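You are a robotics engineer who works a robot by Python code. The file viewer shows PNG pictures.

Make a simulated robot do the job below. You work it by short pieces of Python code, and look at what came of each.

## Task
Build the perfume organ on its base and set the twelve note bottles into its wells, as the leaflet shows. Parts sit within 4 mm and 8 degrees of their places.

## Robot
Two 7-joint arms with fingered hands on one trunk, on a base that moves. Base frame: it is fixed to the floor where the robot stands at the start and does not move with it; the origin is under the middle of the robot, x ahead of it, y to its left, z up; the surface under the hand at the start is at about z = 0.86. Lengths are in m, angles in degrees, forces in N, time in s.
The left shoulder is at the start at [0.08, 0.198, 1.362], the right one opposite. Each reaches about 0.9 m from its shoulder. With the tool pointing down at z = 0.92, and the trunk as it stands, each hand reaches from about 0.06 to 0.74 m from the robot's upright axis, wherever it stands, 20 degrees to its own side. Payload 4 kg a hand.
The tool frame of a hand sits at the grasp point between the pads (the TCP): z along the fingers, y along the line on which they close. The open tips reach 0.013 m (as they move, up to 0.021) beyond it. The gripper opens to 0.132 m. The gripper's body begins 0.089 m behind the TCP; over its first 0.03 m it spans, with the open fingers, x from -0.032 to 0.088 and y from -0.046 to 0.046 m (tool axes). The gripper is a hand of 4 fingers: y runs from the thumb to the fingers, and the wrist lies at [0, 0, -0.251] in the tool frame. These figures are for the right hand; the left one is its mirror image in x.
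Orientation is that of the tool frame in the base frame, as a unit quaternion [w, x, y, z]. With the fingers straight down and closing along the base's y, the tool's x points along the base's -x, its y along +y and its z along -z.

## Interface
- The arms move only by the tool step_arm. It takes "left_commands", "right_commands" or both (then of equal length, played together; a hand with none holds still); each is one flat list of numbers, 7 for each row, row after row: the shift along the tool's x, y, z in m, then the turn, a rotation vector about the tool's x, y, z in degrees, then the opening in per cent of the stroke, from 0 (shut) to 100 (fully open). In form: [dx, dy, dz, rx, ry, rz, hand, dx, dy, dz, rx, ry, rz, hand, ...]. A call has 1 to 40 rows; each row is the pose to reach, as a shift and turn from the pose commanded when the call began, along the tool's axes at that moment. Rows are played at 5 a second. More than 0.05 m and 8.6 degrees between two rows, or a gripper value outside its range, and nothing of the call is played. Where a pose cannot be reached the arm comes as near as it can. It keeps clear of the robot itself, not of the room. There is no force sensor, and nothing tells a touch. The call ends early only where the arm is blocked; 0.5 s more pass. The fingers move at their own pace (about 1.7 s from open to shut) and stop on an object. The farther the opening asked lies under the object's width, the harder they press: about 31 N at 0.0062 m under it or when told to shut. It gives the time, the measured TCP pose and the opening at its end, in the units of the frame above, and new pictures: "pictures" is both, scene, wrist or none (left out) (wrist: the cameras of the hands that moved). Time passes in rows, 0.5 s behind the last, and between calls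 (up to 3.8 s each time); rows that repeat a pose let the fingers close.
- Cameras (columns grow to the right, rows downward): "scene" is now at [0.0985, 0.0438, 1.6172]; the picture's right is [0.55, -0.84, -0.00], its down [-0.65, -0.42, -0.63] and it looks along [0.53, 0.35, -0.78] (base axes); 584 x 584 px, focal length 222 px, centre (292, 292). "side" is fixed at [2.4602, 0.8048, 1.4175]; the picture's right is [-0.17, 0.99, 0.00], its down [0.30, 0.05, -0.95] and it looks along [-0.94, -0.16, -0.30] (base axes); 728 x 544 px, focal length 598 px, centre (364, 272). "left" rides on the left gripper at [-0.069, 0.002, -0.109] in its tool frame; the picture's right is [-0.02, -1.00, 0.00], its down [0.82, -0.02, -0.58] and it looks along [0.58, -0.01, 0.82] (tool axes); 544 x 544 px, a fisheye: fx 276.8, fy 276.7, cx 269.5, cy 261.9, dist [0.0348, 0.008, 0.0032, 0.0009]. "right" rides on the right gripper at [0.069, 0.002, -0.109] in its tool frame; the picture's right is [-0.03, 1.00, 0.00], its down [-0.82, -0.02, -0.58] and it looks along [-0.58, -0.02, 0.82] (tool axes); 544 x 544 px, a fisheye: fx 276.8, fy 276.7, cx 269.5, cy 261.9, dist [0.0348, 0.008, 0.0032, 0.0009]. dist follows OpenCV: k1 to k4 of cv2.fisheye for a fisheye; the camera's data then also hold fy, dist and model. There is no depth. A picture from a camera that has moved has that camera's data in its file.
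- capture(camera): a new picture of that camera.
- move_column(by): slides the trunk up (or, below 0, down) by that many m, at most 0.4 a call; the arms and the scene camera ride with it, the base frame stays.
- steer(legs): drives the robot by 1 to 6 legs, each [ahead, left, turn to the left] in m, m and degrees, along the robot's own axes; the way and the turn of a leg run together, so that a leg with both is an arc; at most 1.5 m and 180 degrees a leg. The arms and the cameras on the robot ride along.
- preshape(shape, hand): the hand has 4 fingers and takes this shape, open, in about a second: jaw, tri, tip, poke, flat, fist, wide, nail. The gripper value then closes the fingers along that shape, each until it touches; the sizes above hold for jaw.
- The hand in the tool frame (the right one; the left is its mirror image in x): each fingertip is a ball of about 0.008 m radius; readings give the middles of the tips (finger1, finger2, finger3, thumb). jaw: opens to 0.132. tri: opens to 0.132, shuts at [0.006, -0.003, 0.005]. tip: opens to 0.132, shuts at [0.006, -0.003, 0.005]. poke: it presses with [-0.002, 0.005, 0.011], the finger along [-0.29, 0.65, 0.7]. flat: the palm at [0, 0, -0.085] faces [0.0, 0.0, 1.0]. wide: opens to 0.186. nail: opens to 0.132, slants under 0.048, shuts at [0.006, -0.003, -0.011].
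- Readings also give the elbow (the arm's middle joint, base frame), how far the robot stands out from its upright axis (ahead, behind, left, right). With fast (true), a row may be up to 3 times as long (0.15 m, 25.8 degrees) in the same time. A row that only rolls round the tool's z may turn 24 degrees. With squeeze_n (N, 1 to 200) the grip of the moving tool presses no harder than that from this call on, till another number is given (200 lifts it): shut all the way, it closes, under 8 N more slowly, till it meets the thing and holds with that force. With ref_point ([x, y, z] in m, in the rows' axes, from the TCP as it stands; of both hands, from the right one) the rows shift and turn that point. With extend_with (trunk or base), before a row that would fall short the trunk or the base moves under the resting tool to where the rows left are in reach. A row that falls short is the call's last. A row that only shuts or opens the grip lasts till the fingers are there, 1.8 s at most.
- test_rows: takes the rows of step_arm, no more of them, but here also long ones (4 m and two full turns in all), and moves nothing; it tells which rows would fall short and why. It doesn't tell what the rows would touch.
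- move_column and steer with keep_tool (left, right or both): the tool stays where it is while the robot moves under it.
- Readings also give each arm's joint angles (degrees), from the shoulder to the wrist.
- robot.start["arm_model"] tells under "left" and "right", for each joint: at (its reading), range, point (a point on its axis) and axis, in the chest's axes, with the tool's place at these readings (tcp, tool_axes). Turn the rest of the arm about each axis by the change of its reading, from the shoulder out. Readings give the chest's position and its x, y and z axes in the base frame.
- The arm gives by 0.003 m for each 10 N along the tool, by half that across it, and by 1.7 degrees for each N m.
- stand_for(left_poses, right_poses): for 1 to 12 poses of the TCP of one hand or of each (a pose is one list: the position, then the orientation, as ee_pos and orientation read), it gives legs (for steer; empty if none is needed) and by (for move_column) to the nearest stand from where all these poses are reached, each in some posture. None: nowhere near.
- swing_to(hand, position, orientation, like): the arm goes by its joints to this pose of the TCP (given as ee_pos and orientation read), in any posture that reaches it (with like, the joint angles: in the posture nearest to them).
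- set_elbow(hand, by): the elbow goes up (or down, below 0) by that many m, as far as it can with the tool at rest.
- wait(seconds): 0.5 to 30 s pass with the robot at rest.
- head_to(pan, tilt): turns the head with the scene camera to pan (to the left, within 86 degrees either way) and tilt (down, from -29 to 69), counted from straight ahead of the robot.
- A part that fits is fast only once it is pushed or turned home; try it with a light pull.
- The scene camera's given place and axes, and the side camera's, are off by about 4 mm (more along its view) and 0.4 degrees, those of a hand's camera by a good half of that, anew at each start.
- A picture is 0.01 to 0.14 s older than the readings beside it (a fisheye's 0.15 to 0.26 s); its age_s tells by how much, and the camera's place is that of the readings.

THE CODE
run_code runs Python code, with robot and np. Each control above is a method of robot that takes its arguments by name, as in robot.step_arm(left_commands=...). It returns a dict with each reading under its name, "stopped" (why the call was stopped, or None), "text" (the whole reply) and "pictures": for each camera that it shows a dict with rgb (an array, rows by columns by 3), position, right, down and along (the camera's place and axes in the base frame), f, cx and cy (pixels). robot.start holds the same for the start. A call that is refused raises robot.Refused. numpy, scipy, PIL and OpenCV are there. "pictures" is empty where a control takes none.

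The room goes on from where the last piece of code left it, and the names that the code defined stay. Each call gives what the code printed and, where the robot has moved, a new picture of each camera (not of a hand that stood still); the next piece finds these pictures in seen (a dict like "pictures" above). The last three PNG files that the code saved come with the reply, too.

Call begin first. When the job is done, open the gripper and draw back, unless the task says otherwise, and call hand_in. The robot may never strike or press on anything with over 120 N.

Request:
begin()

```text
The code runs in /workdir/runs/start0.
time: 0.0
left_ee_pos: [0.3567, 0.3928, 0.9866]
left_orientation: [0.0, 0.0, 1.0, 0.0]
left_grip_width: 0.1316
left_shape: jaw
left_fingertips: [[-0.0184, 0.0745, 0.0043], [0.0185, 0.0736, 0.0052], [0.0176, -0.0735, 0.0051], [-0.0184, -0.0736, 0.0052]]
left_joint angles: [35.3, -40.9, 90.3, 63.5, 60.4, -148.2, 115.0]
left_elbow: [0.1148, 0.2211, 1.1549]
right_ee_pos: [0.6352, 0.0059, 1.0656]
right_orientation: [0.001, 0.0, 1.0, 0.0]
right_grip_width: 0.1319
right_shape: jaw
right_fingertips: [[0.0182, 0.0743, 0.0051], [-0.0178, 0.0736, 0.0053], [-0.0187, -0.0735, 0.0046], [0.0179, -0.0742, 0.0051]]
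right_joint angles: [-20.1, 48.8, 20.5, 45.1, 116.5, 152.0, 46.6]
right_elbow: [0.3591, -0.0967, 1.2258]
trunk travel left (down, up): [-0.772, 0.068]
robot x, y, heading: [-0.0021, -0.0004, 0.1]
stands out: [0.697, 0.275, 0.476, 0.283]
chest position: [0.0037, 0.0012, 1.3623]
chest axes: [[1.0, 0.0, -0.0024], [0.0, 1.0, -0.001], [0.0024, 0.001, 1.0]]
head pan, tilt: [33.2, 50.7]
at 0 s; pictures: scene, right, left, side
```

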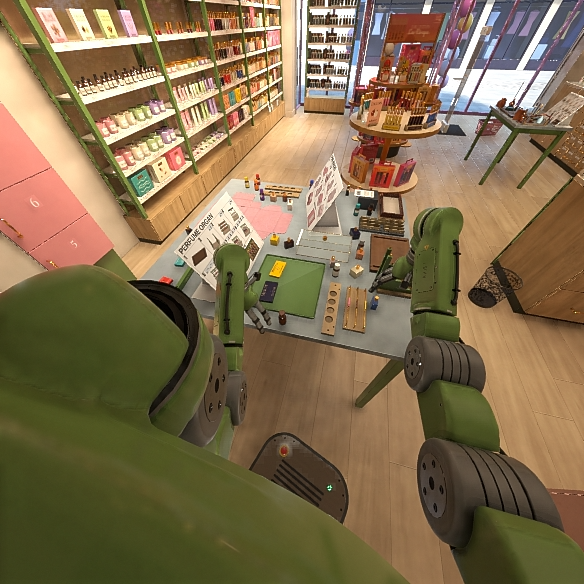

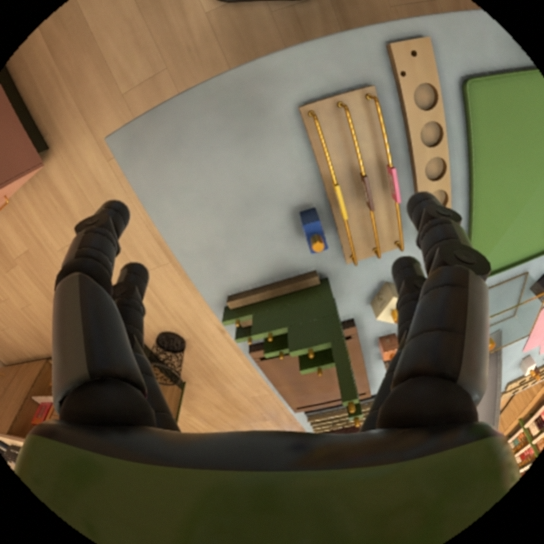

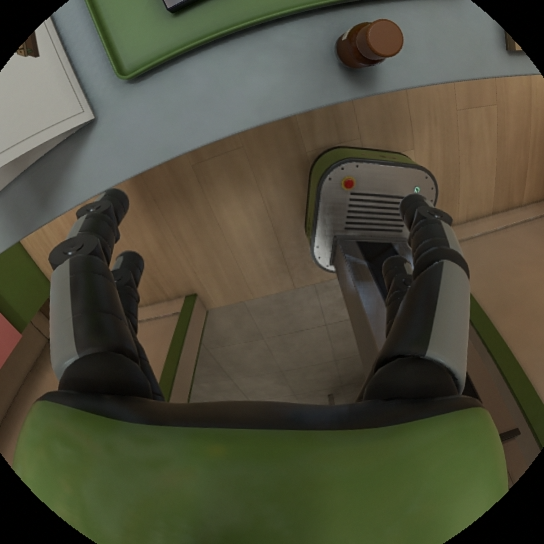

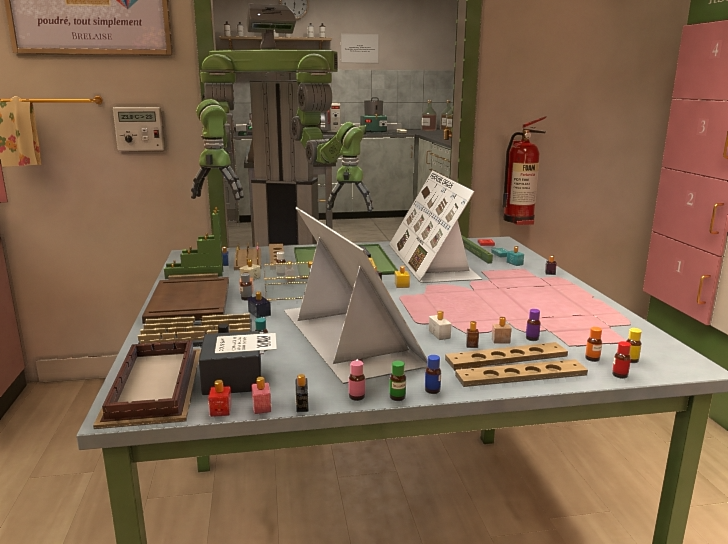

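```python
import numpy as np, cv2, json
from PIL import Image
print(robot.start.keys())
for k,v in robot.start.items():
    if k not in('pictures','text'): print(k,v)
for c,p in robot.start['pictures'].items():
    print(c,{k:(v if k!='rgb' else v.shape) for k,v in p.items()})
def save(name,img,s=1,box=None):
    if box: img=img[box[1]:box[3],box[0]:box[2]]
    img=cv2.resize(img,None,fx=s,fy=s,interpolation=cv2.INTER_CUBIC)
    Image.fromarray(img).save(name)
P=robot.start['pictures']
save('a.png',P['scene']['rgb'],4,(150,140,440,370))
save('b.png',P['side']['rgb'],2.5,(60,150,728,460))
import os;print(os.getcwd(),os.listdir('.'))
```

```text
dict_keys(['stopped', 'text', 'time', 'left_ee_pos', 'left_orientation', 'left_grip_width', 'left_shape', 'left_fingertips', 'left_joint angles', 'left_elbow', 'right_ee_pos', 'right_orientation', 'right_grip_width', 'right_shape', 'right_fingertips', 'right_joint angles', 'right_elbow', 'trunk travel left (down, up)', 'robot x, y, heading', 'stands out', 'chest position', 'chest axes', 'head pan, tilt', 'pictures', 'arm_model'])
stopped None
time 0.0
left_ee_pos [0.3567, 0.3928, 0.9866]
left_orientation [0.0, 0.0, 1.0, 0.0]
left_grip_width 0.1316
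left_shape jaw
left_fingertips [[-0.0184, 0.0745, 0.0043], [0.0185, 0.0736, 0.0052], [0.0176, -0.0735, 0.0051], [-0.0184, -0.0736, 0.0052]]
left_joint angles [35.3, -40.9, 90.3, 63.5, 60.4, -148.2, 115.0]
left_elbow [0.1148, 0.2211, 1.1549]
right_ee_pos [0.6352, 0.0059, 1.0656]
right_orientation [0.001, 0.0, 1.0, 0.0]
right_grip_width 0.1319
right_shape jaw
right_fingertips [[0.0182, 0.0743, 0.0051], [-0.0178, 0.0736, 0.0053], [-0.0187, -0.0735, 0.0046], [0.0179, -0.0742, 0.0051]]
right_joint angles [-20.1, 48.8, 20.5, 45.1, 116.5, 152.0, 46.6]
right_elbow [0.3591, -0.0967, 1.2258]
trunk travel left (down, up) [-0.772, 0.068]
robot x, y, heading [-0.0021, -0.0004, 0.1]
stands out [0.697, 0.275, 0.476, 0.283]
chest position [0.0037, 0.0012, 1.3623]
chest axes [[1.0, 0.0, -0.0024], [0.0, 1.0, -0.001], [0.0024, 0.001, 1.0]]
head pan, tilt [33.2, 50.7]
arm_model {'left': {'at': [35.29, -40.92, 90.33, 63.51, 60.36, -148.22, 115.04], 'range': [[-107.0, 107.0], [-66.0, 124.0], [-26.0, 95.0], [2.0, 147.0], [-164.0, 164.0], [-164.0, 164.0], [-172.0, 172.0]], 'point': [[0.0765, 0.1961, 0.1006], [0.0767, 0.1962, 0.0005], [-0.0128, 0.1327, -0.1267], [0.1107, 0.22, -0.2082], [0.1955, 0.2801, -0.2031], [0.3513, 0.3904, -0.1218], [0.3516, 0.3905, -0.1918]], 'axis': [[-0.0024, -0.001, 1.0], [0.5776, -0.8163, 0.0006], [0.5776, -0.8163, 0.0006], [0.5776, -0.8163, 0.0006], [-0.7509, -0.5317, -0.3916], [-0.369, -0.7855, 0.4968], [-0.0043, -0.0023, 1.0]], 'slides': [False, False, False, False, False, False, False], 'tcp': [0.3524, 0.391, -0.3732], 'tool_axes': [[-1.0, 0.0005, -0.0043], [0.0005, 1.0, 0.0022], [0.0043, 0.0023, -1.0]]}, 'right': {'at': [-20.12, 48.76, 20.54, 45.12, 116.49, 152.0, 46.62], 'range': [[-107.0, 107.0], [-66.0, 124.0], [-26.0, 95.0], [2.0, 147.0], [-164.0, 164.0], [-164.0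, 164.0], [-172.0, 172.0]], 'point': [[0.0765, -0.199, 0.1002], [0.0767, -0.1989, 0.0001], [0.1956, -0.1554, -0.1103], [0.3551, -0.0969, -0.1355], [0.4525, -0.0612, -0.1277], [0.6297, 0.0037, -0.0414], [0.63, 0.0038, -0.1114]], 'axis': [[0.0024, 0.001, -1.0], [0.344, -0.939, -0.0001], [0.344, -0.939, -0.0001], [0.344, -0.939, -0.0001], [0.854, 0.3128, 0.4158], [0.5968, 0.63, -0.4969], [0.004, 0.0015, -1.0]], 'slides': [False, False, False, False, False, False, False], 'tcp': [0.6307, 0.0041, -0.2927], 'tool_axes': [[-1.0, 0.0001, -0.004], [0.0001, 1.0, 0.0015], [0.004, 0.0015, -1.0]]}}
scene {'position': array([0.0985, 0.0438, 1.6172]), 'right': array([ 5.477e-01, -8.367e-01, -5.000e-04]), 'down': array([-0.6491, -0.4245, -0.6312]), 'along': array([ 0.5279,  0.346 , -0.7756]), 'f': 221.8, 'cx': 292.0, 'cy': 292.0, 'age_s': 0.051, 'rgb': (584, 584, 3)}
right {'position': array([0.5666, 0.0078, 1.1753]), 'right': array([0.0242, 0.9997, 0.0011]), 'down': array([ 0.8169, -0.0204,  0.5764]), 'along': array([ 0.5763, -0.013 , -0.8172]), 'f': 276.8, 'cx': 269.5, 'cy': 261.9, 'fy': 276.7, 'dist': array([0.0348, 0.008 , 0.0032, 0.0009]), 'model': 'fisheye', 'age_s': 0.242, 'rgb': (544, 544, 3)}
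left {'position': array([0.4255, 0.3956, 1.0951]), 'right': array([ 2.720e-02, -9.996e-01, -6.000e-04]), 'down': array([-0.8157, -0.0226,  0.578 ]), 'along': array([-0.5779, -0.0151, -0.816 ]), 'f': 276.8, 'cx': 269.5, 'cy': 261.9, 'fy': 276.7, 'dist': array([0.0348, 0.008 , 0.0032, 0.0009]), 'model': 'fisheye', 'age_s': 0.24, 'rgb': (544, 544, 3)}
side {'position': array([2.4602, 0.8048, 1.4175]), 'right': array([-0.1692,  0.9856,  0.    ]), 'down': array([ 0.2979,  0.0511, -0.9532]), 'along': array([-0.9395, -0.1613, -0.3023]), 'f': 597.8, 'cx': 364.0, 'cy': 272.0, 'age_s': 0.09, 'rgb': (544, 728, 3)}
/workdir/runs/start0 ['now.json', '.link', '.new', 'a.png', '.mark', '.shown', 'printed.txt', 'pics', 'b.png']
at 0 s; pictures: a.png, b.png
```

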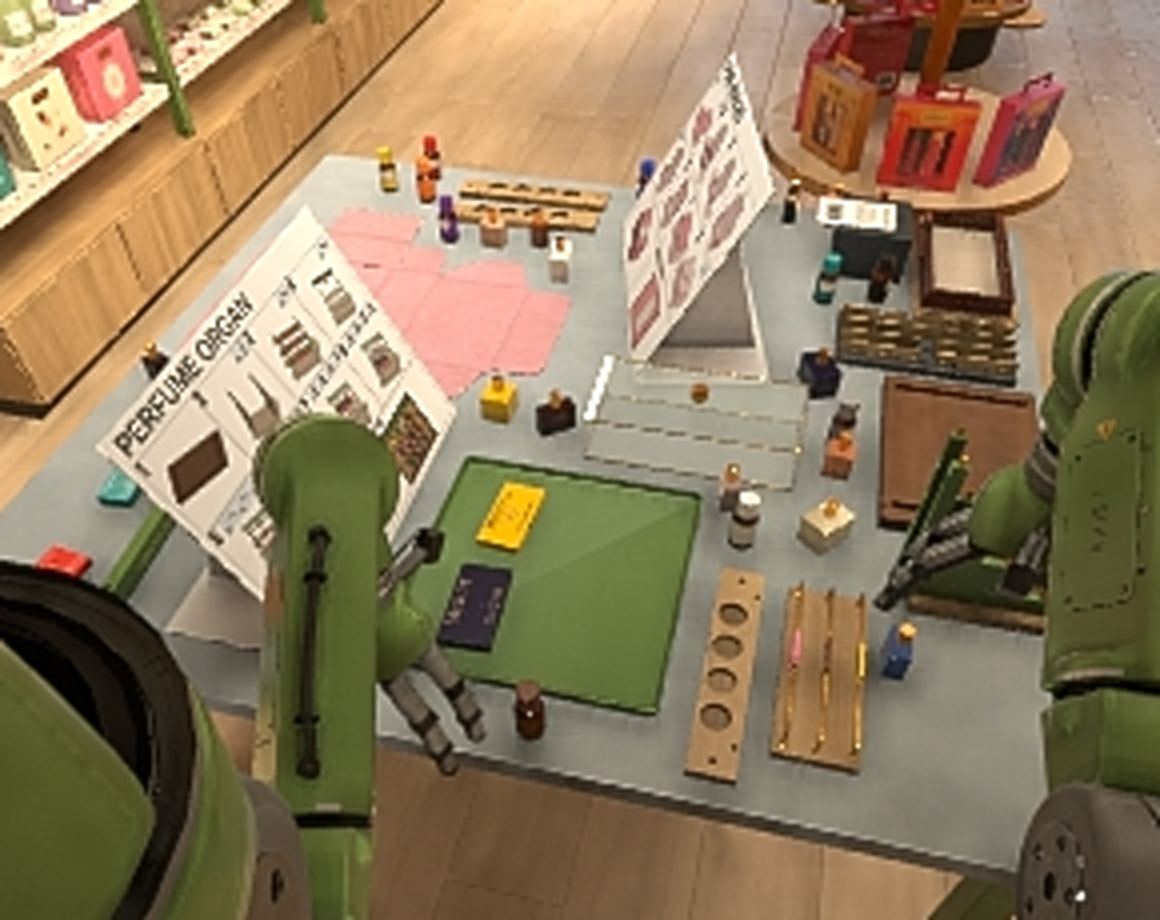

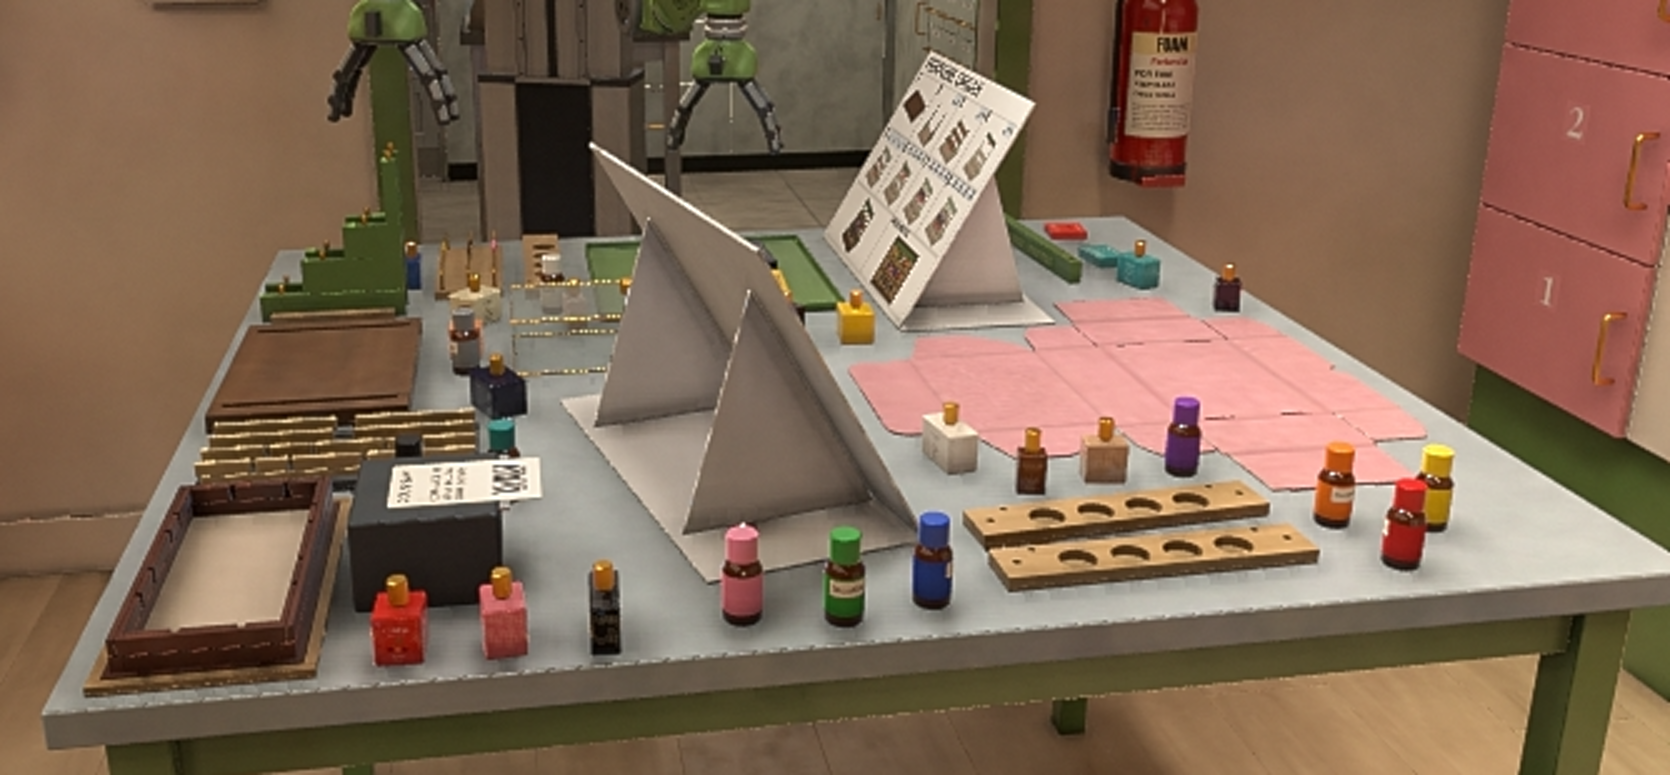

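```python
lib = r'''
import numpy as np, cv2
from PIL import Image
from scipy.spatial.transform import Rotation as Rot
np.set_printoptions(precision=4,suppress=True,linewidth=150)
def save(name,img,s=1,box=None):
    if isinstance(img,dict): img=img['rgb']
    if box: img=img[max(0,int(box[1])):int(box[3]),max(0,int(box[0])):int(box[2])]
    if s!=1: img=cv2.resize(img,None,fx=s,fy=s,interpolation=cv2.INTER_CUBIC)
    Image.fromarray(img).save(name)
def camR(p):
    M=np.array([p['right'],p['down'],p['along']],float).T
    u,_,vt=np.linalg.svd(M); return u@vt
def ray(p,uv):
    uv=np.atleast_2d(np.array(uv,float))
    x=(uv[:,0]-p['cx'])/p['f']; y=(uv[:,1]-p['cy'])/p.get('fy',p['f'])
    if p.get('model')=='fisheye':
        k=p['dist']; td=np.hypot(x,y); t=td.copy()
        for _ in range(12):
            t2=t*t
            f=t*(1+k[0]*t2+k[1]*t2**2+k[2]*t2**3+k[3]*t2**4)-td
            df=1+3*k[0]*t2+5*k[1]*t2**2+7*k[2]*t2**3+9*k[3]*t2**4
            t=t-f/df
        s=np.sin(t)/np.maximum(td,1e-12)
        d=np.stack([x*s,y*s,np.cos(t)],1)
    else:
        d=np.stack([x,y,np.ones_like(x)],1); d/=np.linalg.norm(d,axis=1)[:,None]
    return d@camR(p).T
def proj(p,X):
    X=np.atleast_2d(np.array(X,float)); c=(X-np.array(p['position']))@camR(p)
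    if p.get('model')=='fisheye':
        k=p['dist']; r=np.hypot(c[:,0],c[:,1]); t=np.arctan2(r,c[:,2]); t2=t*t
        td=t*(1+k[0]*t2+k[1]*t2**2+k[2]*t2**3+k[3]*t2**4)
        s=td/np.maximum(r,1e-12)
        return np.stack([p['cx']+p['f']*c[:,0]*s,p['cy']+p.get('fy',p['f'])*c[:,1]*s],1)
    return np.stack([p['cx']+p['f']*c[:,0]/c[:,2],p['cy']+p['f']*c[:,1]/c[:,2]],1)
def onz(p,uv,z):
    d=ray(p,uv); o=np.array(p['position']); t=(z-o[2])/d[:,2]
    r=o+d*t[:,None]
    return r[0] if len(r)==1 else r
def tri(obs):
    A=np.zeros((3,3));b=np.zeros(3)
    for p,uv in obs:
        d=ray(p,uv)[0]; M=np.eye(3)-np.outer(d,d); A+=M; b+=M@np.array(p['position'])
    X=np.linalg.solve(A,b)
    return X,[round(float(np.linalg.norm(proj(p,X)[0]-np.array(uv))),1) for p,uv in obs]
def plane_view(p,o,ex,ey,w,h,res):
    # picture of the plane o+a*ex+b*ey ; columns along ex, rows along ey
    a=np.arange(0,w,res); b=np.arange(0,h,res); A,B=np.meshgrid(a,b)
    X=np.array(o)+A.reshape(-1,1)*np.array(ex)+B.reshape(-1,1)*np.array(ey)
    uv=proj(p,X).astype(np.float32)
    c=(X-np.array(p['position']))@camR(p)
    if p.get('model')!='fisheye': uv[c[:,2]<=0]=-10
    return cv2.remap(p['rgb'],uv[:,0].reshape(A.shape),uv[:,1].reshape(A.shape),cv2.INTER_CUBIC)
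def ortho(p,z,x0,x1,y0,y1,res=0.0005,grid=0.02,name=None):
    # top view: up = +x, left = +y
    im=plane_view(p,[x1,y1,z],[0,-1,0],[-1,0,0],y1-y0,x1-x0,res).copy()
    if grid:
        ov=im.copy()
        for x in np.arange(np.ceil(x0/grid),np.floor(x1/grid)+1)*grid:
            r=int(round((x1-x)/res)); cv2.line(ov,(0,r),(im.shape[1],r),(0,255,255),1)
        for y in np.arange(np.ceil(y0/grid),np.floor(y1/grid)+1)*grid:
            c=int(round((y1-y)/res)); cv2.line(ov,(c,0),(c,im.shape[0]),(0,255,255),1)
        im=cv2.addWeighted(ov,0.25,im,0.75,0)
        for x in np.arange(np.ceil(x0/grid),np.floor(x1/grid)+1)*grid:
            r=int(round((x1-x)/res)); cv2.putText(im,'%.2f'%x,(2,r-2),0,0.4,(255,255,0),1,cv2.LINE_AA)
        for y in np.arange(np.ceil(y0/grid),np.floor(y1/grid)+1)*grid:
            c=int(round((y1-y)/res)); cv2.putText(im,'%.2f'%y,(c+2,12),0,0.4,(255,255,0),1,cv2.LINE_AA)
    if name: Image.fromarray(im).save(name)
    return im
def q2R(q): return Rot.from_quat([q[1],q[2],q[3],q[0]]).as_matrix()
def R2q(R):
    q=Rot.from_matrix(R).as_quat(); return [float(q[3]),float(q[0]),float(q[1]),float(q[2])]
def Rz(a): return Rot.from_euler('z',a,degrees=True).as_matrix()
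def Ry(a): return Rot.from_euler('y',a,degrees=True).as_matrix()
def Rx(a): return Rot.from_euler('x',a,degrees=True).as_matrix()
DOWN=np.diag([-1.,1.,-1.])
def down(yaw=0): return Rz(yaw)@DOWN
'''
open('lib.py','w').write(lib); exec(lib)
P=robot.start['pictures']
S=P['side']; H=P['scene']
for n,uv in dict(farR=(78,436),farL=(728,381),nearR=(171,250),nearL=(510,237)).items(): print(n,onz(S,uv,0.86))
print(onz(H,(405,358),0.86),onz(H,(232,179),0.86))
for n,a,b in [('leaf topleft',(174,251.5),(431,170.5)),('leaf topright',(226.5,191.5),(474,191)),('leaf botright',(264,242),(420,281))]:
    print(n,tri([(H,a),(S,b)]))
ortho(H,0.86,0.3,1.7,-0.2,1.2,0.00125,0.1,'a.png')
ortho(S,0.86,0.3,1.7,-0.2,1.2,0.00125,0.1,'b.png')
print(open('now.json').read()[:600]); print(os.listdir('pics'))
```

```text
farR [1.692  0.1929 0.86  ]
farL [1.3031 1.3296 0.86  ]
nearR [ 0.591  -0.1996  0.86  ]
nearL [0.2022 0.9777 0.86  ]
[ 0.5808 -0.1185  0.86  ] [1.2837 1.3594 0.86  ]
leaf topleft (array([0.361 , 0.683 , 1.1277]), [1.0, 0.9])
leaf topright (array([0.7583, 0.8277, 1.1272]), [0.3, 0.5])
leaf botright (array([0.8124, 0.6879, 0.8697]), [0.3, 0.5])
{"scene": "pics/001_scene", "right": "pics/001_right", "left": "pics/001_left", "side": "pics/001_side"}
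['001_scene.png', '001_right.png', '000_scene.png', '000_left.json', '001_right.json', '000_left.png', '000_scene.json', '001_side.png', '001_side.json', '000_right.png', '001_left.png', '001_left.json', '000_side.json', '001_scene.json', '000_right.json', '000_side.png']
at 0 s; pictures: a.png, b.png
```

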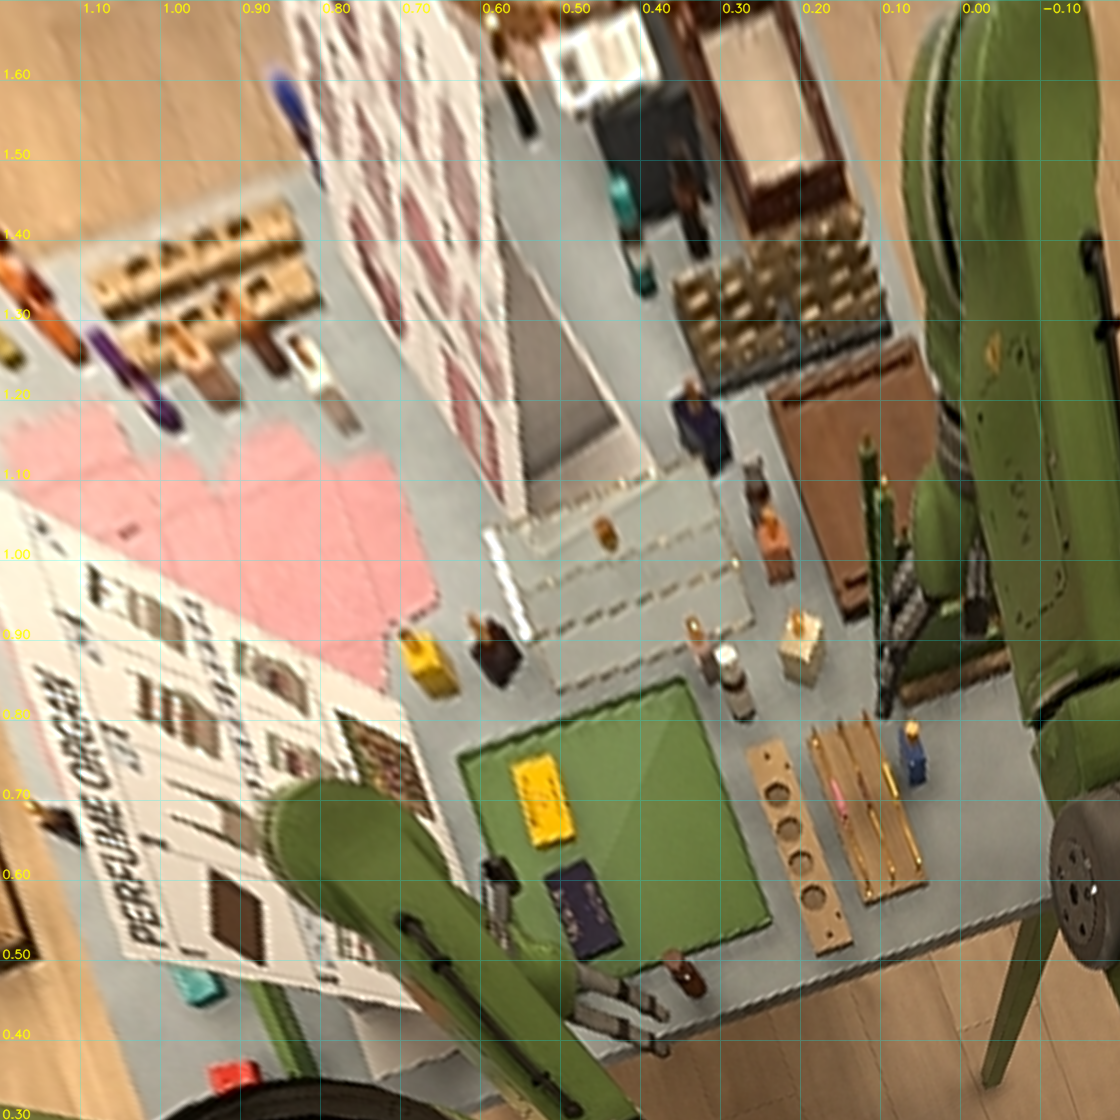

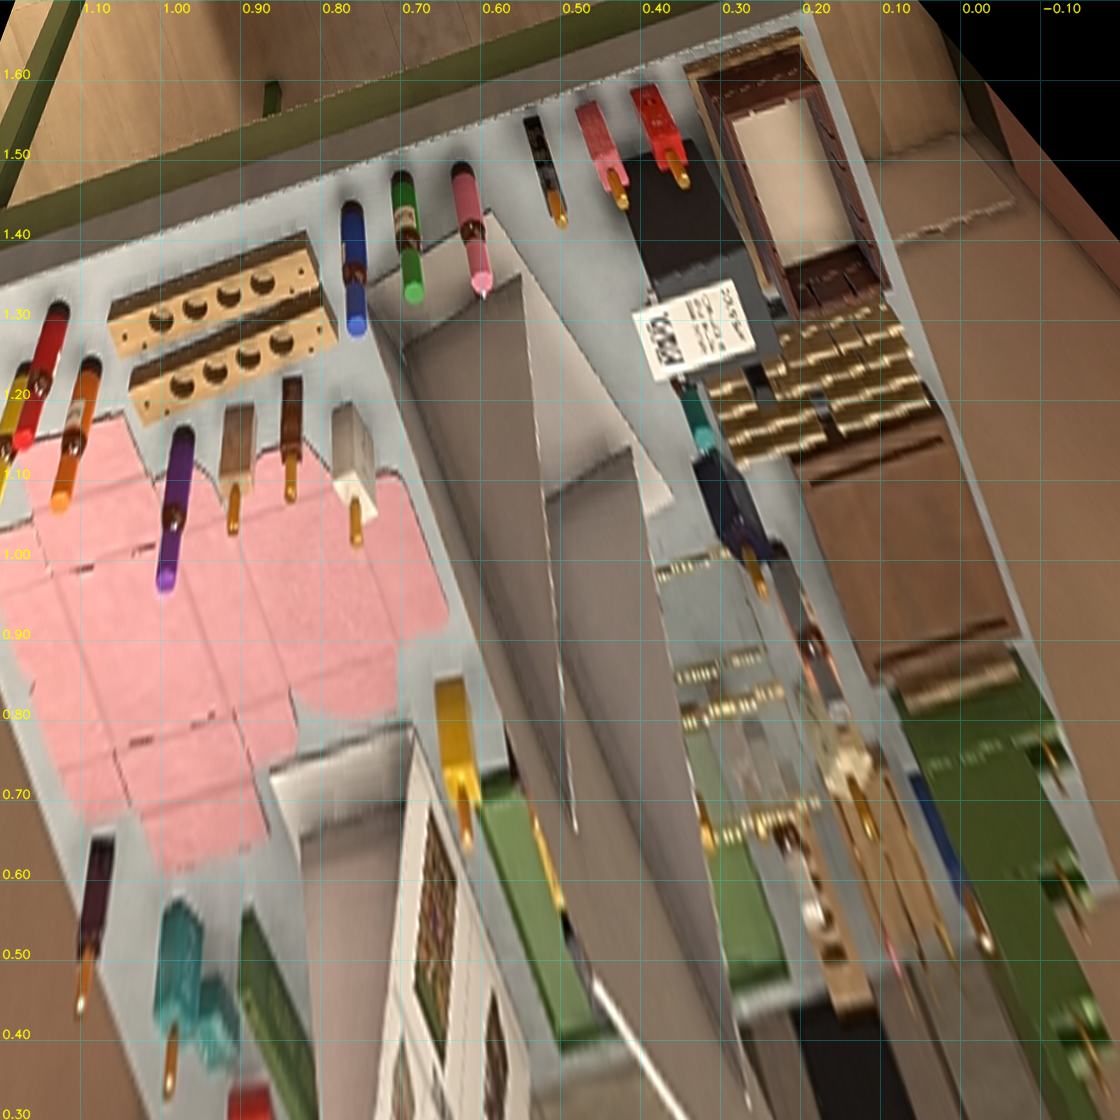

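```python
lib2 = r'''
last=dict(robot.start) if 'last' not in globals() else last
cmd={} if 'cmd' not in globals() else cmd
gripc={'left':100,'right':100} if 'gripc' not in globals() else gripc
def upd(r):
    for k,v in r.items():
        if k!='pictures': last[k]=v
    return r
def pose(h): return np.array(last[h+'_ee_pos'],float),q2R(last[h+'_orientation'])
def sync(h=None):
    for k in ([h] if h else ['left','right']): cmd[k]=pose(k)
def mkrows(h,wps,step=0.04,astep=7.5,start=None):
    p0,R0=cmd[h] if start is None else start
    pc,Rc=p0,R0; g=gripc[h]; out=[]
    for w in wps:
        p=np.array(w[0],float) if w[0] is not None else pc
        R=w[1] if len(w)>1 and w[1] is not None else Rc
        if len(w)>2 and w[2] is not None: g=w[2]
        st=w[3] if len(w)>3 else step
        rv=Rot.from_matrix(Rc.T@R).as_rotvec()
        n=max(1,int(np.ceil(np.linalg.norm(p-pc)/st-1e-6)),int(np.ceil(np.degrees(np.linalg.norm(rv))/astep-1e-6)))
        for i in range(1,n+1):
            out.append((pc+(p-pc)*i/n,Rc@Rot.from_rotvec(rv*i/n).as_matrix(),g))
        pc,Rc=p,R
    return out
def flat(rows,base):
    p0,R0=base; f=[]
    for p,R,g in rows:
        f+=list(R0.T@(p-p0))+list(np.degrees(Rot.from_matrix(R0.T@R).as_rotvec()))+[g]
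    return [float(x) for x in f]
def path(h,wps,step=0.04,astep=7.5,quiet=False,**kw):
    rows=mkrows(h,wps,step,astep); r=None
    while rows:
        n=0
        while n<min(40,len(rows)) and np.degrees(Rot.from_matrix(cmd[h][1].T@rows[n][1]).magnitude())<170: n+=1
        ch,rows=rows[:n],rows[n:]
        r=upd(robot.step_arm(**{h+'_commands':flat(ch,cmd[h])},**kw))
        cmd[h]=(ch[-1][0],ch[-1][1]); gripc[h]=ch[-1][2]
        if r['stopped']:
            print('STOPPED',h,r['stopped']); sync(h); st(h); raise RuntimeError('stopped')
    if not quiet: st(h)
    return r
def st(h):
    p,R=pose(h); e=p-cmd[h][0]; a=np.degrees(Rot.from_matrix(R@cmd[h][1].T).as_rotvec())
    print(h,'at',p,'err mm',(e*1000).round(1),'deg',a.round(1),'w',last[h+'_grip_width'],'q',last[h+'_joint angles'])
def go(h,p=None,R=None,g=None,step=0.04,**kw): return path(h,[(p,R,g)],step,**kw)
def test(h,wps):
    rows=mkrows(h,wps,0.1,20)
    r=robot.test_rows(**{h+'_commands':flat(rows,cmd[h])}); print(r['text']); return r
def cap(c):
    return robot.capture(camera=c)['pictures'][c]
def swing(h,p,R,like=None):
    kw={} if like is None else {'like':[float(x) for x in like]}
    r=upd(robot.swing_to(hand=h,position=[float(x) for x in p],orientation=R2q(R),**kw))
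    if r['stopped']: print('STOPPED',r['stopped']); sync(h)
    else: cmd[h]=(np.array(p,float),R)
    st(h); return r
# own arm model
AM=robot.start['arm_model']
def fk(h,q,full=False):
    m=AM[h]; R=np.eye(3); t=np.zeros(3); pts=[];axs=[]
    for i in range(7):
        a=np.array(m['axis'][i]); a=a/np.linalg.norm(a); p=np.array(m['point'][i])
        pts.append(R@p+t); axs.append(R@a)
        Ri=Rot.from_rotvec(a*np.radians(q[i]-m['at'][i])).as_matrix()
        t=R@(p-Ri@p)+t; R=R@Ri
    TA=np.array(m['tool_axes']).T; u,_,vt=np.linalg.svd(TA); TA=u@vt
    if full: return R@np.array(m['tcp'])+t,R@TA,np.array(pts),np.array(axs)
    return R@np.array(m['tcp'])+t,R@TA
def chest(): return np.array(last['chest position']),np.array(last['chest axes']).T
def ik(h,p,R,q0=None,ch=None,it=80):
    c,C=chest() if ch is None else ch
    pt=C.T@(np.array(p)-c); Rt=C.T@R
    q=np.array(last[h+'_joint angles'] if q0 is None else q0,float); rg=np.array(AM[h]['range'])
    for _ in range(it):
        x,Rr,pts,axs=fk(h,q,True)
        e=np.r_[pt-x,0.3*Rot.from_matrix(Rt@Rr.T).as_rotvec()]
        if np.linalg.norm(e)<2e-4: break
        J=np.vstack([np.cross(axs,x-pts).T,0.3*axs.T])
        dq=J.T@np.linalg.solve(J@J.T+1e-4*np.eye(6),e)
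        for k in range(7):
            if (q[k]<=rg[k,0]+2 and dq[k]<0) or (q[k]>=rg[k,1]-2 and dq[k]>0): J[:,k]=0
        dq=np.degrees(J.T@np.linalg.solve(J@J.T+1e-4*np.eye(6),e)); dq*=min(1,15/max(np.abs(dq).max(),1e-9))
        q=np.clip(q+dq,rg[:,0]+2,rg[:,1]-2)
    return q,np.linalg.norm(e)
'''
open('lib2.py','w').write(lib2); exec(lib2); sync()
for h in('left','right'):
    x,R=fk(h,last[h+'_joint angles']); c,C=chest(); print(c+C@x,pose(h)[0])
U=np.array([np.cos(np.radians(19.6)),np.sin(np.radians(19.6)),0]); V=np.array([-U[1],U[0],0]); Z=np.array([0,0,1.])
Rl=down(-70.4)@Ry(35)
print(Rl)
test('left',[([0.37,0.38,1.15],None),([0.57,0.50,1.10],Rl)])
go('left',[0.37,0.38,1.15])
print(last['text'])
```

```text
[0.3553 0.3917 0.9877] [0.3567 0.3928 0.9866]
[0.6338 0.0049 1.0681] [0.6352 0.0059 1.0656]
[[-0.2748  0.9421 -0.1924]
 [ 0.7717  0.3355  0.5403]
 [ 0.5736  0.     -0.8192]]
left hand would fall short: row 1, 2, 3, 4, 5 (row 1: joint 3, 6 at its end (1 is at the shoulder); short by 0.041 m and 0.0 degrees; another posture of the arm reaches the last pose; with extend_with the robot looks for a place from which the rows are in reach)
left fingertips at the last pose, as now bent (base frame): [[0.643, 0.512, 1.087], [0.633, 0.54, 1.107], [0.494, 0.491, 1.107], [0.504, 0.463, 1.086]]
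left at [0.3606 0.3898 1.0283] err mm [  -9.4    9.8 -121.7] deg [ 0.1 -0.1  0. ] w 0.1316 q [34.3, -40.6, 96.4, 61.9, 71.9, -161.5, 127.6]
time: 1.4
left_ee_pos: [0.3606, 0.3898, 1.0283]
left_orientation: [0.001, 0.0, 1.0, 0.001]
left_grip_width: 0.1316
left_shape: jaw
left_fingertips: [[-0.0184, 0.0745, 0.0043], [0.0185, 0.0736, 0.0052], [0.0176, -0.0735, 0.0051], [-0.0184, -0.0736, 0.0052]]
left_joint angles: [34.3, -40.6, 96.4, 61.9, 71.9, -161.5, 127.6]
left_elbow: [0.122, 0.2268, 1.171]
left hand out of reach, approached as far as the arm can: row 2 (row 2: joint 3, 6 at its end (1 is at the shoulder); short by 0.024 m and 0.0 degrees)
right_ee_pos: [0.635, 0.006, 1.0656]
right_orientation: [0.0, 0.0, 1.0, -0.001]
right_grip_width: 0.1319
right_shape: jaw
right_fingertips: [[0.0182, 0.0743, 0.0051], [-0.0178, 0.0736, 0.0053], [-0.0187, -0.0735, 0.0046], [0.0179, -0.0742, 0.0051]]
right_joint angles: [-20.2, 48.8, 20.4, 45.1, 116.5, 151.9, 46.7]
right_elbow: [0.3587, -0.0968, 1.2268]
left joints allow a turn about the tool's z of: [300.0, -40.0]
trunk travel left (down, up): [-0.772, 0.068]
robot x, y, heading: [-0.0021, -0.0004, 0.1]
stands out: [0.697, 0.275, 0.472, 0.284]
chest position: [0.0027, 0.0005, 1.362]
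chest axes: [[1.0, 0.0, -0.0024], [0.0, 1.0, -0.001], [0.0024, 0.001, 1.0]]
head pan, tilt: [33.2, 50.7]
at 1 s; pictures: scene, left, side
```

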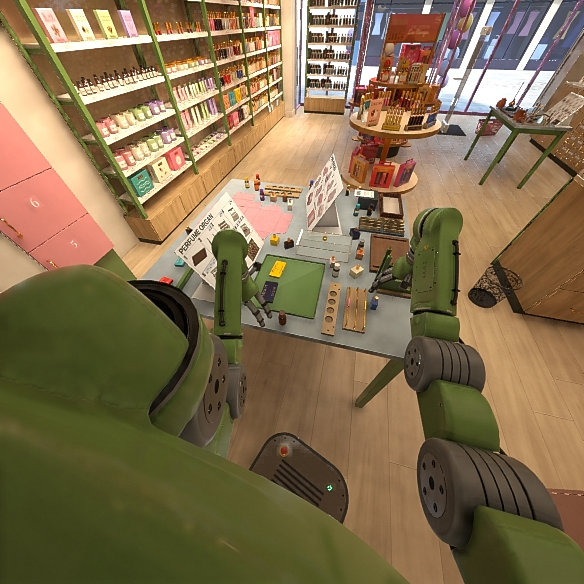

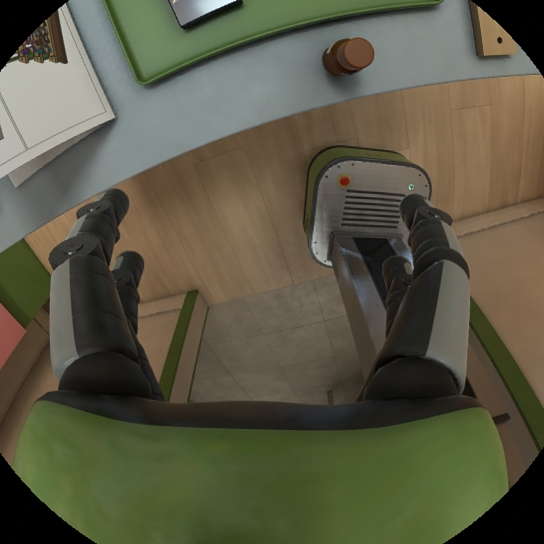

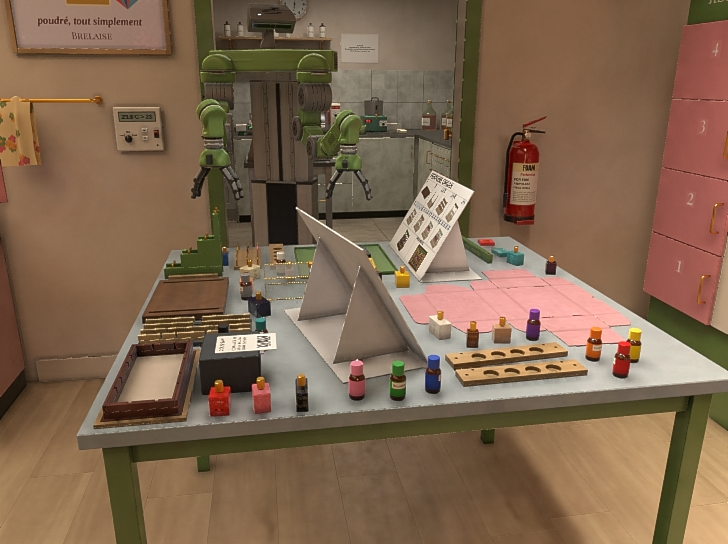

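```python
lib2=lib2.replace("""        if r['stopped']:
            print('STOPPED',h,r['stopped']); sync(h); st(h); raise RuntimeError('stopped')""","""        if r['stopped'] or 'out of reach' in r['text']:
            print('STOPPED',h,r['stopped'],[l for l in r['text'].splitlines() if 'out of reach' in l or 'block' in l]); st(h); sync(h); raise RuntimeError('stopped')""")
open('lib2.py','w').write(lib2); exec(lib2); sync()
c,C=chest()
sh=c+C@np.array(AM['left']['point'][1])
for z in (0.88,0.95,1.0,1.05,1.1,1.15,1.2,1.25):
    s=''
    for r in np.arange(0.1,0.75,0.05):
        ok=0
        for q0 in ([0,0,60,60,60,-140,100],[0,60,20,45,80,-150,100]):
            q,e=ik('left',[sh[0]+r,sh[1],z],down(0),q0,it=60)
            if e<1e-3: ok=1;break
        s+=' %.2f'%r if ok else '  -  '
    print(z,s)
print(ik('left',[0.57,0.50,1.10],Rl))
test('left',[([0.45,0.42,1.03],None),([0.57,0.50,1.08],Rl)])
```

```text
0.88  0.10 0.15 0.20 0.25 0.30 0.35 0.40 0.45 0.50 0.55 0.60  -    -  
0.95  0.10 0.15 0.20 0.25 0.30 0.35 0.40 0.45 0.50 0.55 0.60  -    -  
1.0   -    -    -   0.25 0.30 0.35 0.40 0.45 0.50 0.55 0.60  -    -  
1.05   -    -    -    -    -    -    -   0.45 0.50 0.55 0.60  -    -  
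1.1   -    -    -    -    -    -    -    -   0.50 0.55 0.60  -    -  
1.15   -    -    -    -    -    -    -    -   0.50 0.55 0.60  -    -  
1.2   -    -    -    -    -    -    -    -    -   0.55 0.60  -    -  
1.25   -    -    -    -    -    -    -    -    -    -   0.60  -    -  
(array([  17.2745,   39.387 ,   28.0064,   49.3317,   22.0649, -148.4509,   46.1962]), np.float64(0.00014223159258954995))
every row is in reach
left fingertips at the last pose, as now bent (base frame): [[0.642, 0.512, 1.066], [0.632, 0.54, 1.087], [0.493, 0.49, 1.087], [0.503, 0.463, 1.066]]
at 1 s; pictures: scene, side
```

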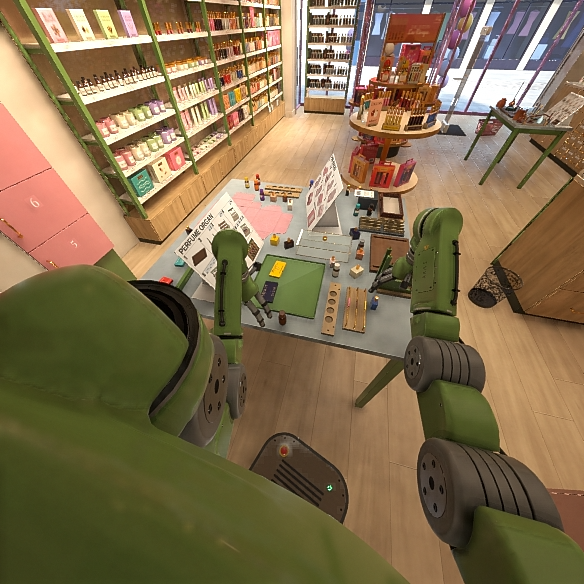

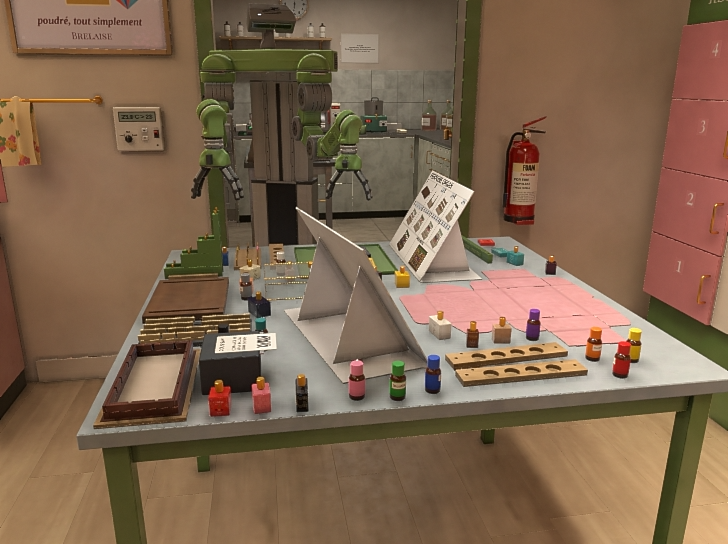

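```python
upd(robot.move_column(by=0.06)); sync()
print(last['chest position'],last['trunk travel left (down, up)'])
path('left',[([0.45,0.42,1.09],None),([0.56,0.52,1.07],Rl)])
p=cap('left'); L1=p
TL=np.array([0.361,0.683,1.1277]);TR=np.array([0.7583,0.8277,1.1272]);BR=np.array([0.8124,0.6879,0.8697])
ex=(TR-TL)/np.linalg.norm(TR-TL); ey=(BR-TR); ey-=ex*(ex@ey); ey/=np.linalg.norm(ey); nl=np.cross(ey,ex)
print(ex,ey,nl)
Image.fromarray(plane_view(p,TL-0.01*ex-0.01*ey,ex,ey,0.445,0.32,0.00033)).save('a.png')
```

```text
[0.0034, 0.0016, 1.4204] [-0.832, 0.008]
left at [0.5606 0.5195 1.0699] err mm [ 0.6 -0.5 -0.1] deg [ 0.1 -0.   0. ] w 0.1316 q [19.3, 30.1, 33.8, 39.6, 8.4, -125.7, 36.8]
[ 0.9396  0.3422 -0.0012] [ 0.1712 -0.473  -0.8643] [ 0.2963 -0.8119  0.503 ]
at 6 s; pictures: scene, right, left, side, a.png
```

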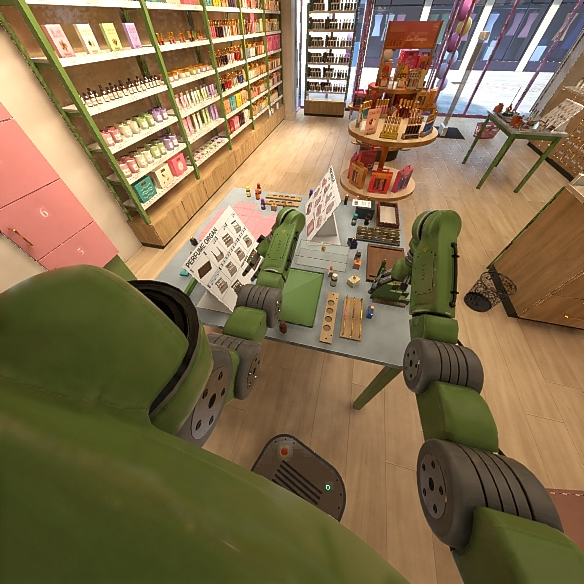

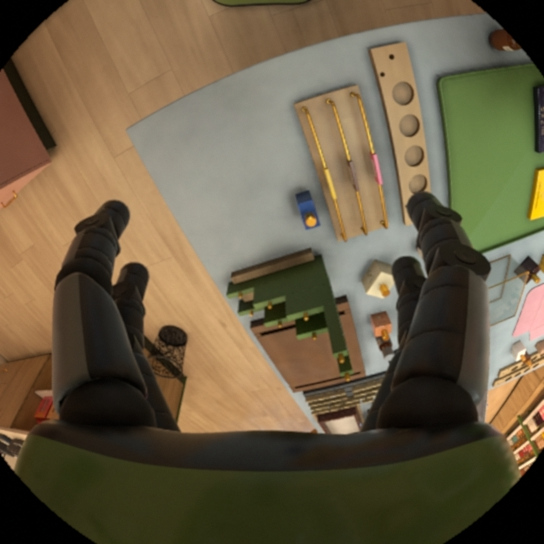

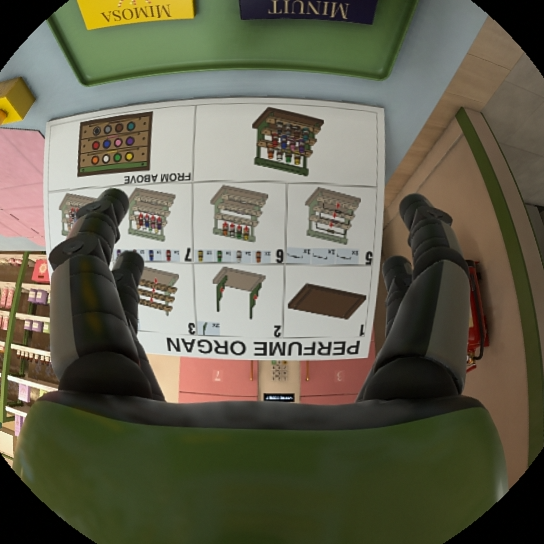

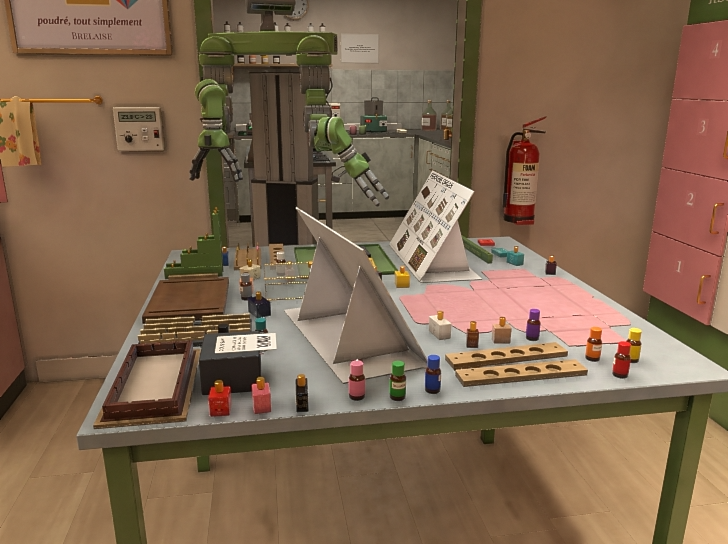

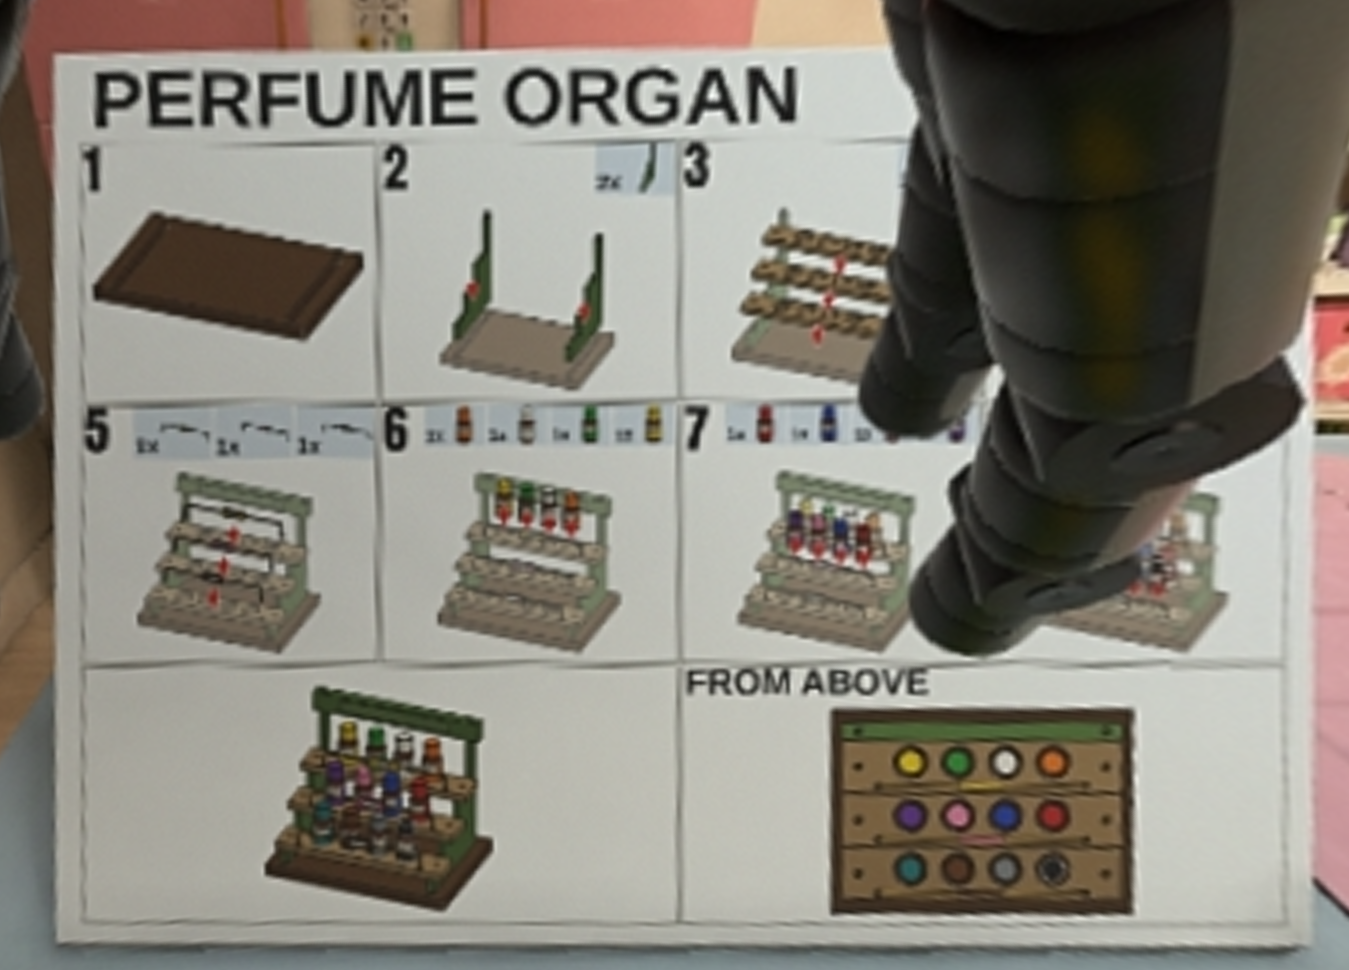

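```python
CAM={'left':np.array([-0.069,0.002,-0.109]),'right':np.array([0.069,0.002,-0.109])}
Rl2=down(-70)@Ry(50)
def leafpose(a,b,d=0.155):
    X=TL+a*ex+b*ey
    dirn=Rl2@np.array([np.sin(np.radians(12)),0,np.cos(np.radians(12))])
    cam=X-d*dirn
    return cam-Rl2@CAM['left']
for a,b in [(0.115,0.07),(0.29,0.07),(0.29,0.16),(0.115,0.16),(0.115,0.24),(0.30,0.24)]:
    p=leafpose(a,b); print(p,(p-TL)@nl,ik('left',p,Rl2))
```

```text
[0.4822 0.6801 1.1226] 0.03573108612428894 (array([  32.9163,   31.2417,   29.8316,   44.7655,  -12.5899, -110.3094,   15.4296]), np.float64(4.3635584983308916e-05))
[0.6467 0.74   1.1224] 0.035731086124289074 (array([ 29.9677,  72.7097,  -8.9736,  26.3202, -18.5385, -93.8857,  18.9376]), np.float64(0.08360948273145283))
[0.6621 0.6974 1.0446] 0.035731086124288935 (array([ 26.4553,  65.5159,  -8.299 ,  27.9285, -19.3911, -92.3655,  23.9739]), np.float64(0.09392943603313761))
[0.4976 0.6375 1.0448] 0.03573108612428902 (array([  28.2863,   29.5027,   24.1711,   41.9784,  -15.9204, -105.6978,   23.8261]), np.float64(6.171998449046099e-05))
[0.5113 0.5997 0.9757] 0.03573108612428898 (array([ 24.0744,  33.3457,  15.6733,  34.8616, -19.6578, -99.7363,  32.8326]), np.float64(1.0497561767736199e-05))
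[0.6852 0.663  0.9755] 0.035731086124289095 (array([ 23.246 ,  60.7195,  -8.2547,  27.9681, -19.7211, -89.9488,  27.6272]), np.float64(0.11964411261186715))
at 6 s; pictures: none, as the robot has not moved
```

```python
def leafshot(a,b,name,w=0.22,h=0.13,pic=None):
    p=pic or cap('left')
    Image.fromarray(plane_view(p,TL+(a-w/2)*ex+(b-h/2)*ey,ex,ey,w,h,0.00016)).save(name); return p
LP=[]
go('left',leafpose(0.115,0.07,0.20),Rl2)
for i,(a,b) in enumerate([(0.115,0.07),(0.115,0.16),(0.115,0.24)]):
    go('left',leafpose(a,b),Rl2); upd(robot.wait(seconds=0.5))
    LP.append(leafshot(a,b,'abc'[i]+'.png'))
go('left',leafpose(0.115,0.16,0.23),Rl2)
```

```text
left at [0.4925 0.6435 1.1438] err mm [-3.3  0.7  0. ] deg [-0.  -0.2 -0.2] w 0.1316 q [29.1, 27.1, 36.3, 47.0, -9.4, -118.3, 18.9]
left at [0.4793 0.6768 1.1244] err mm [-2.9 -3.3  1.8] deg [0.  0.  0.1] w 0.1316 q [32.8, 28.6, 33.1, 45.1, -12.1, -111.2, 15.3]
left at [0.4956 0.6366 1.0452] err mm [-2.  -0.9  0.4] deg [ 0.1 -0.1 -0.1] w 0.1316 q [28.2, 27.3, 27.3, 41.5, -15.8, -106.1, 23.8]
left at [0.5091 0.6018 0.9746] err mm [-2.2  2.1 -1.1] deg [ 0.1 -0.1  0.1] w 0.1316 q [24.2, 31.3, 18.8, 34.2, -19.7, -99.7, 32.5]
left at [0.5182 0.5747 1.0792] err mm [-2.1 -0.6 -0.9] deg [-0.1 -0.1 -0.2] w 0.1316 q [21.3, 23.9, 33.9, 44.2, -10.0, -118.9, 30.4]
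at 13 s; pictures: scene, left, side, a.png, b.png, c.png
```

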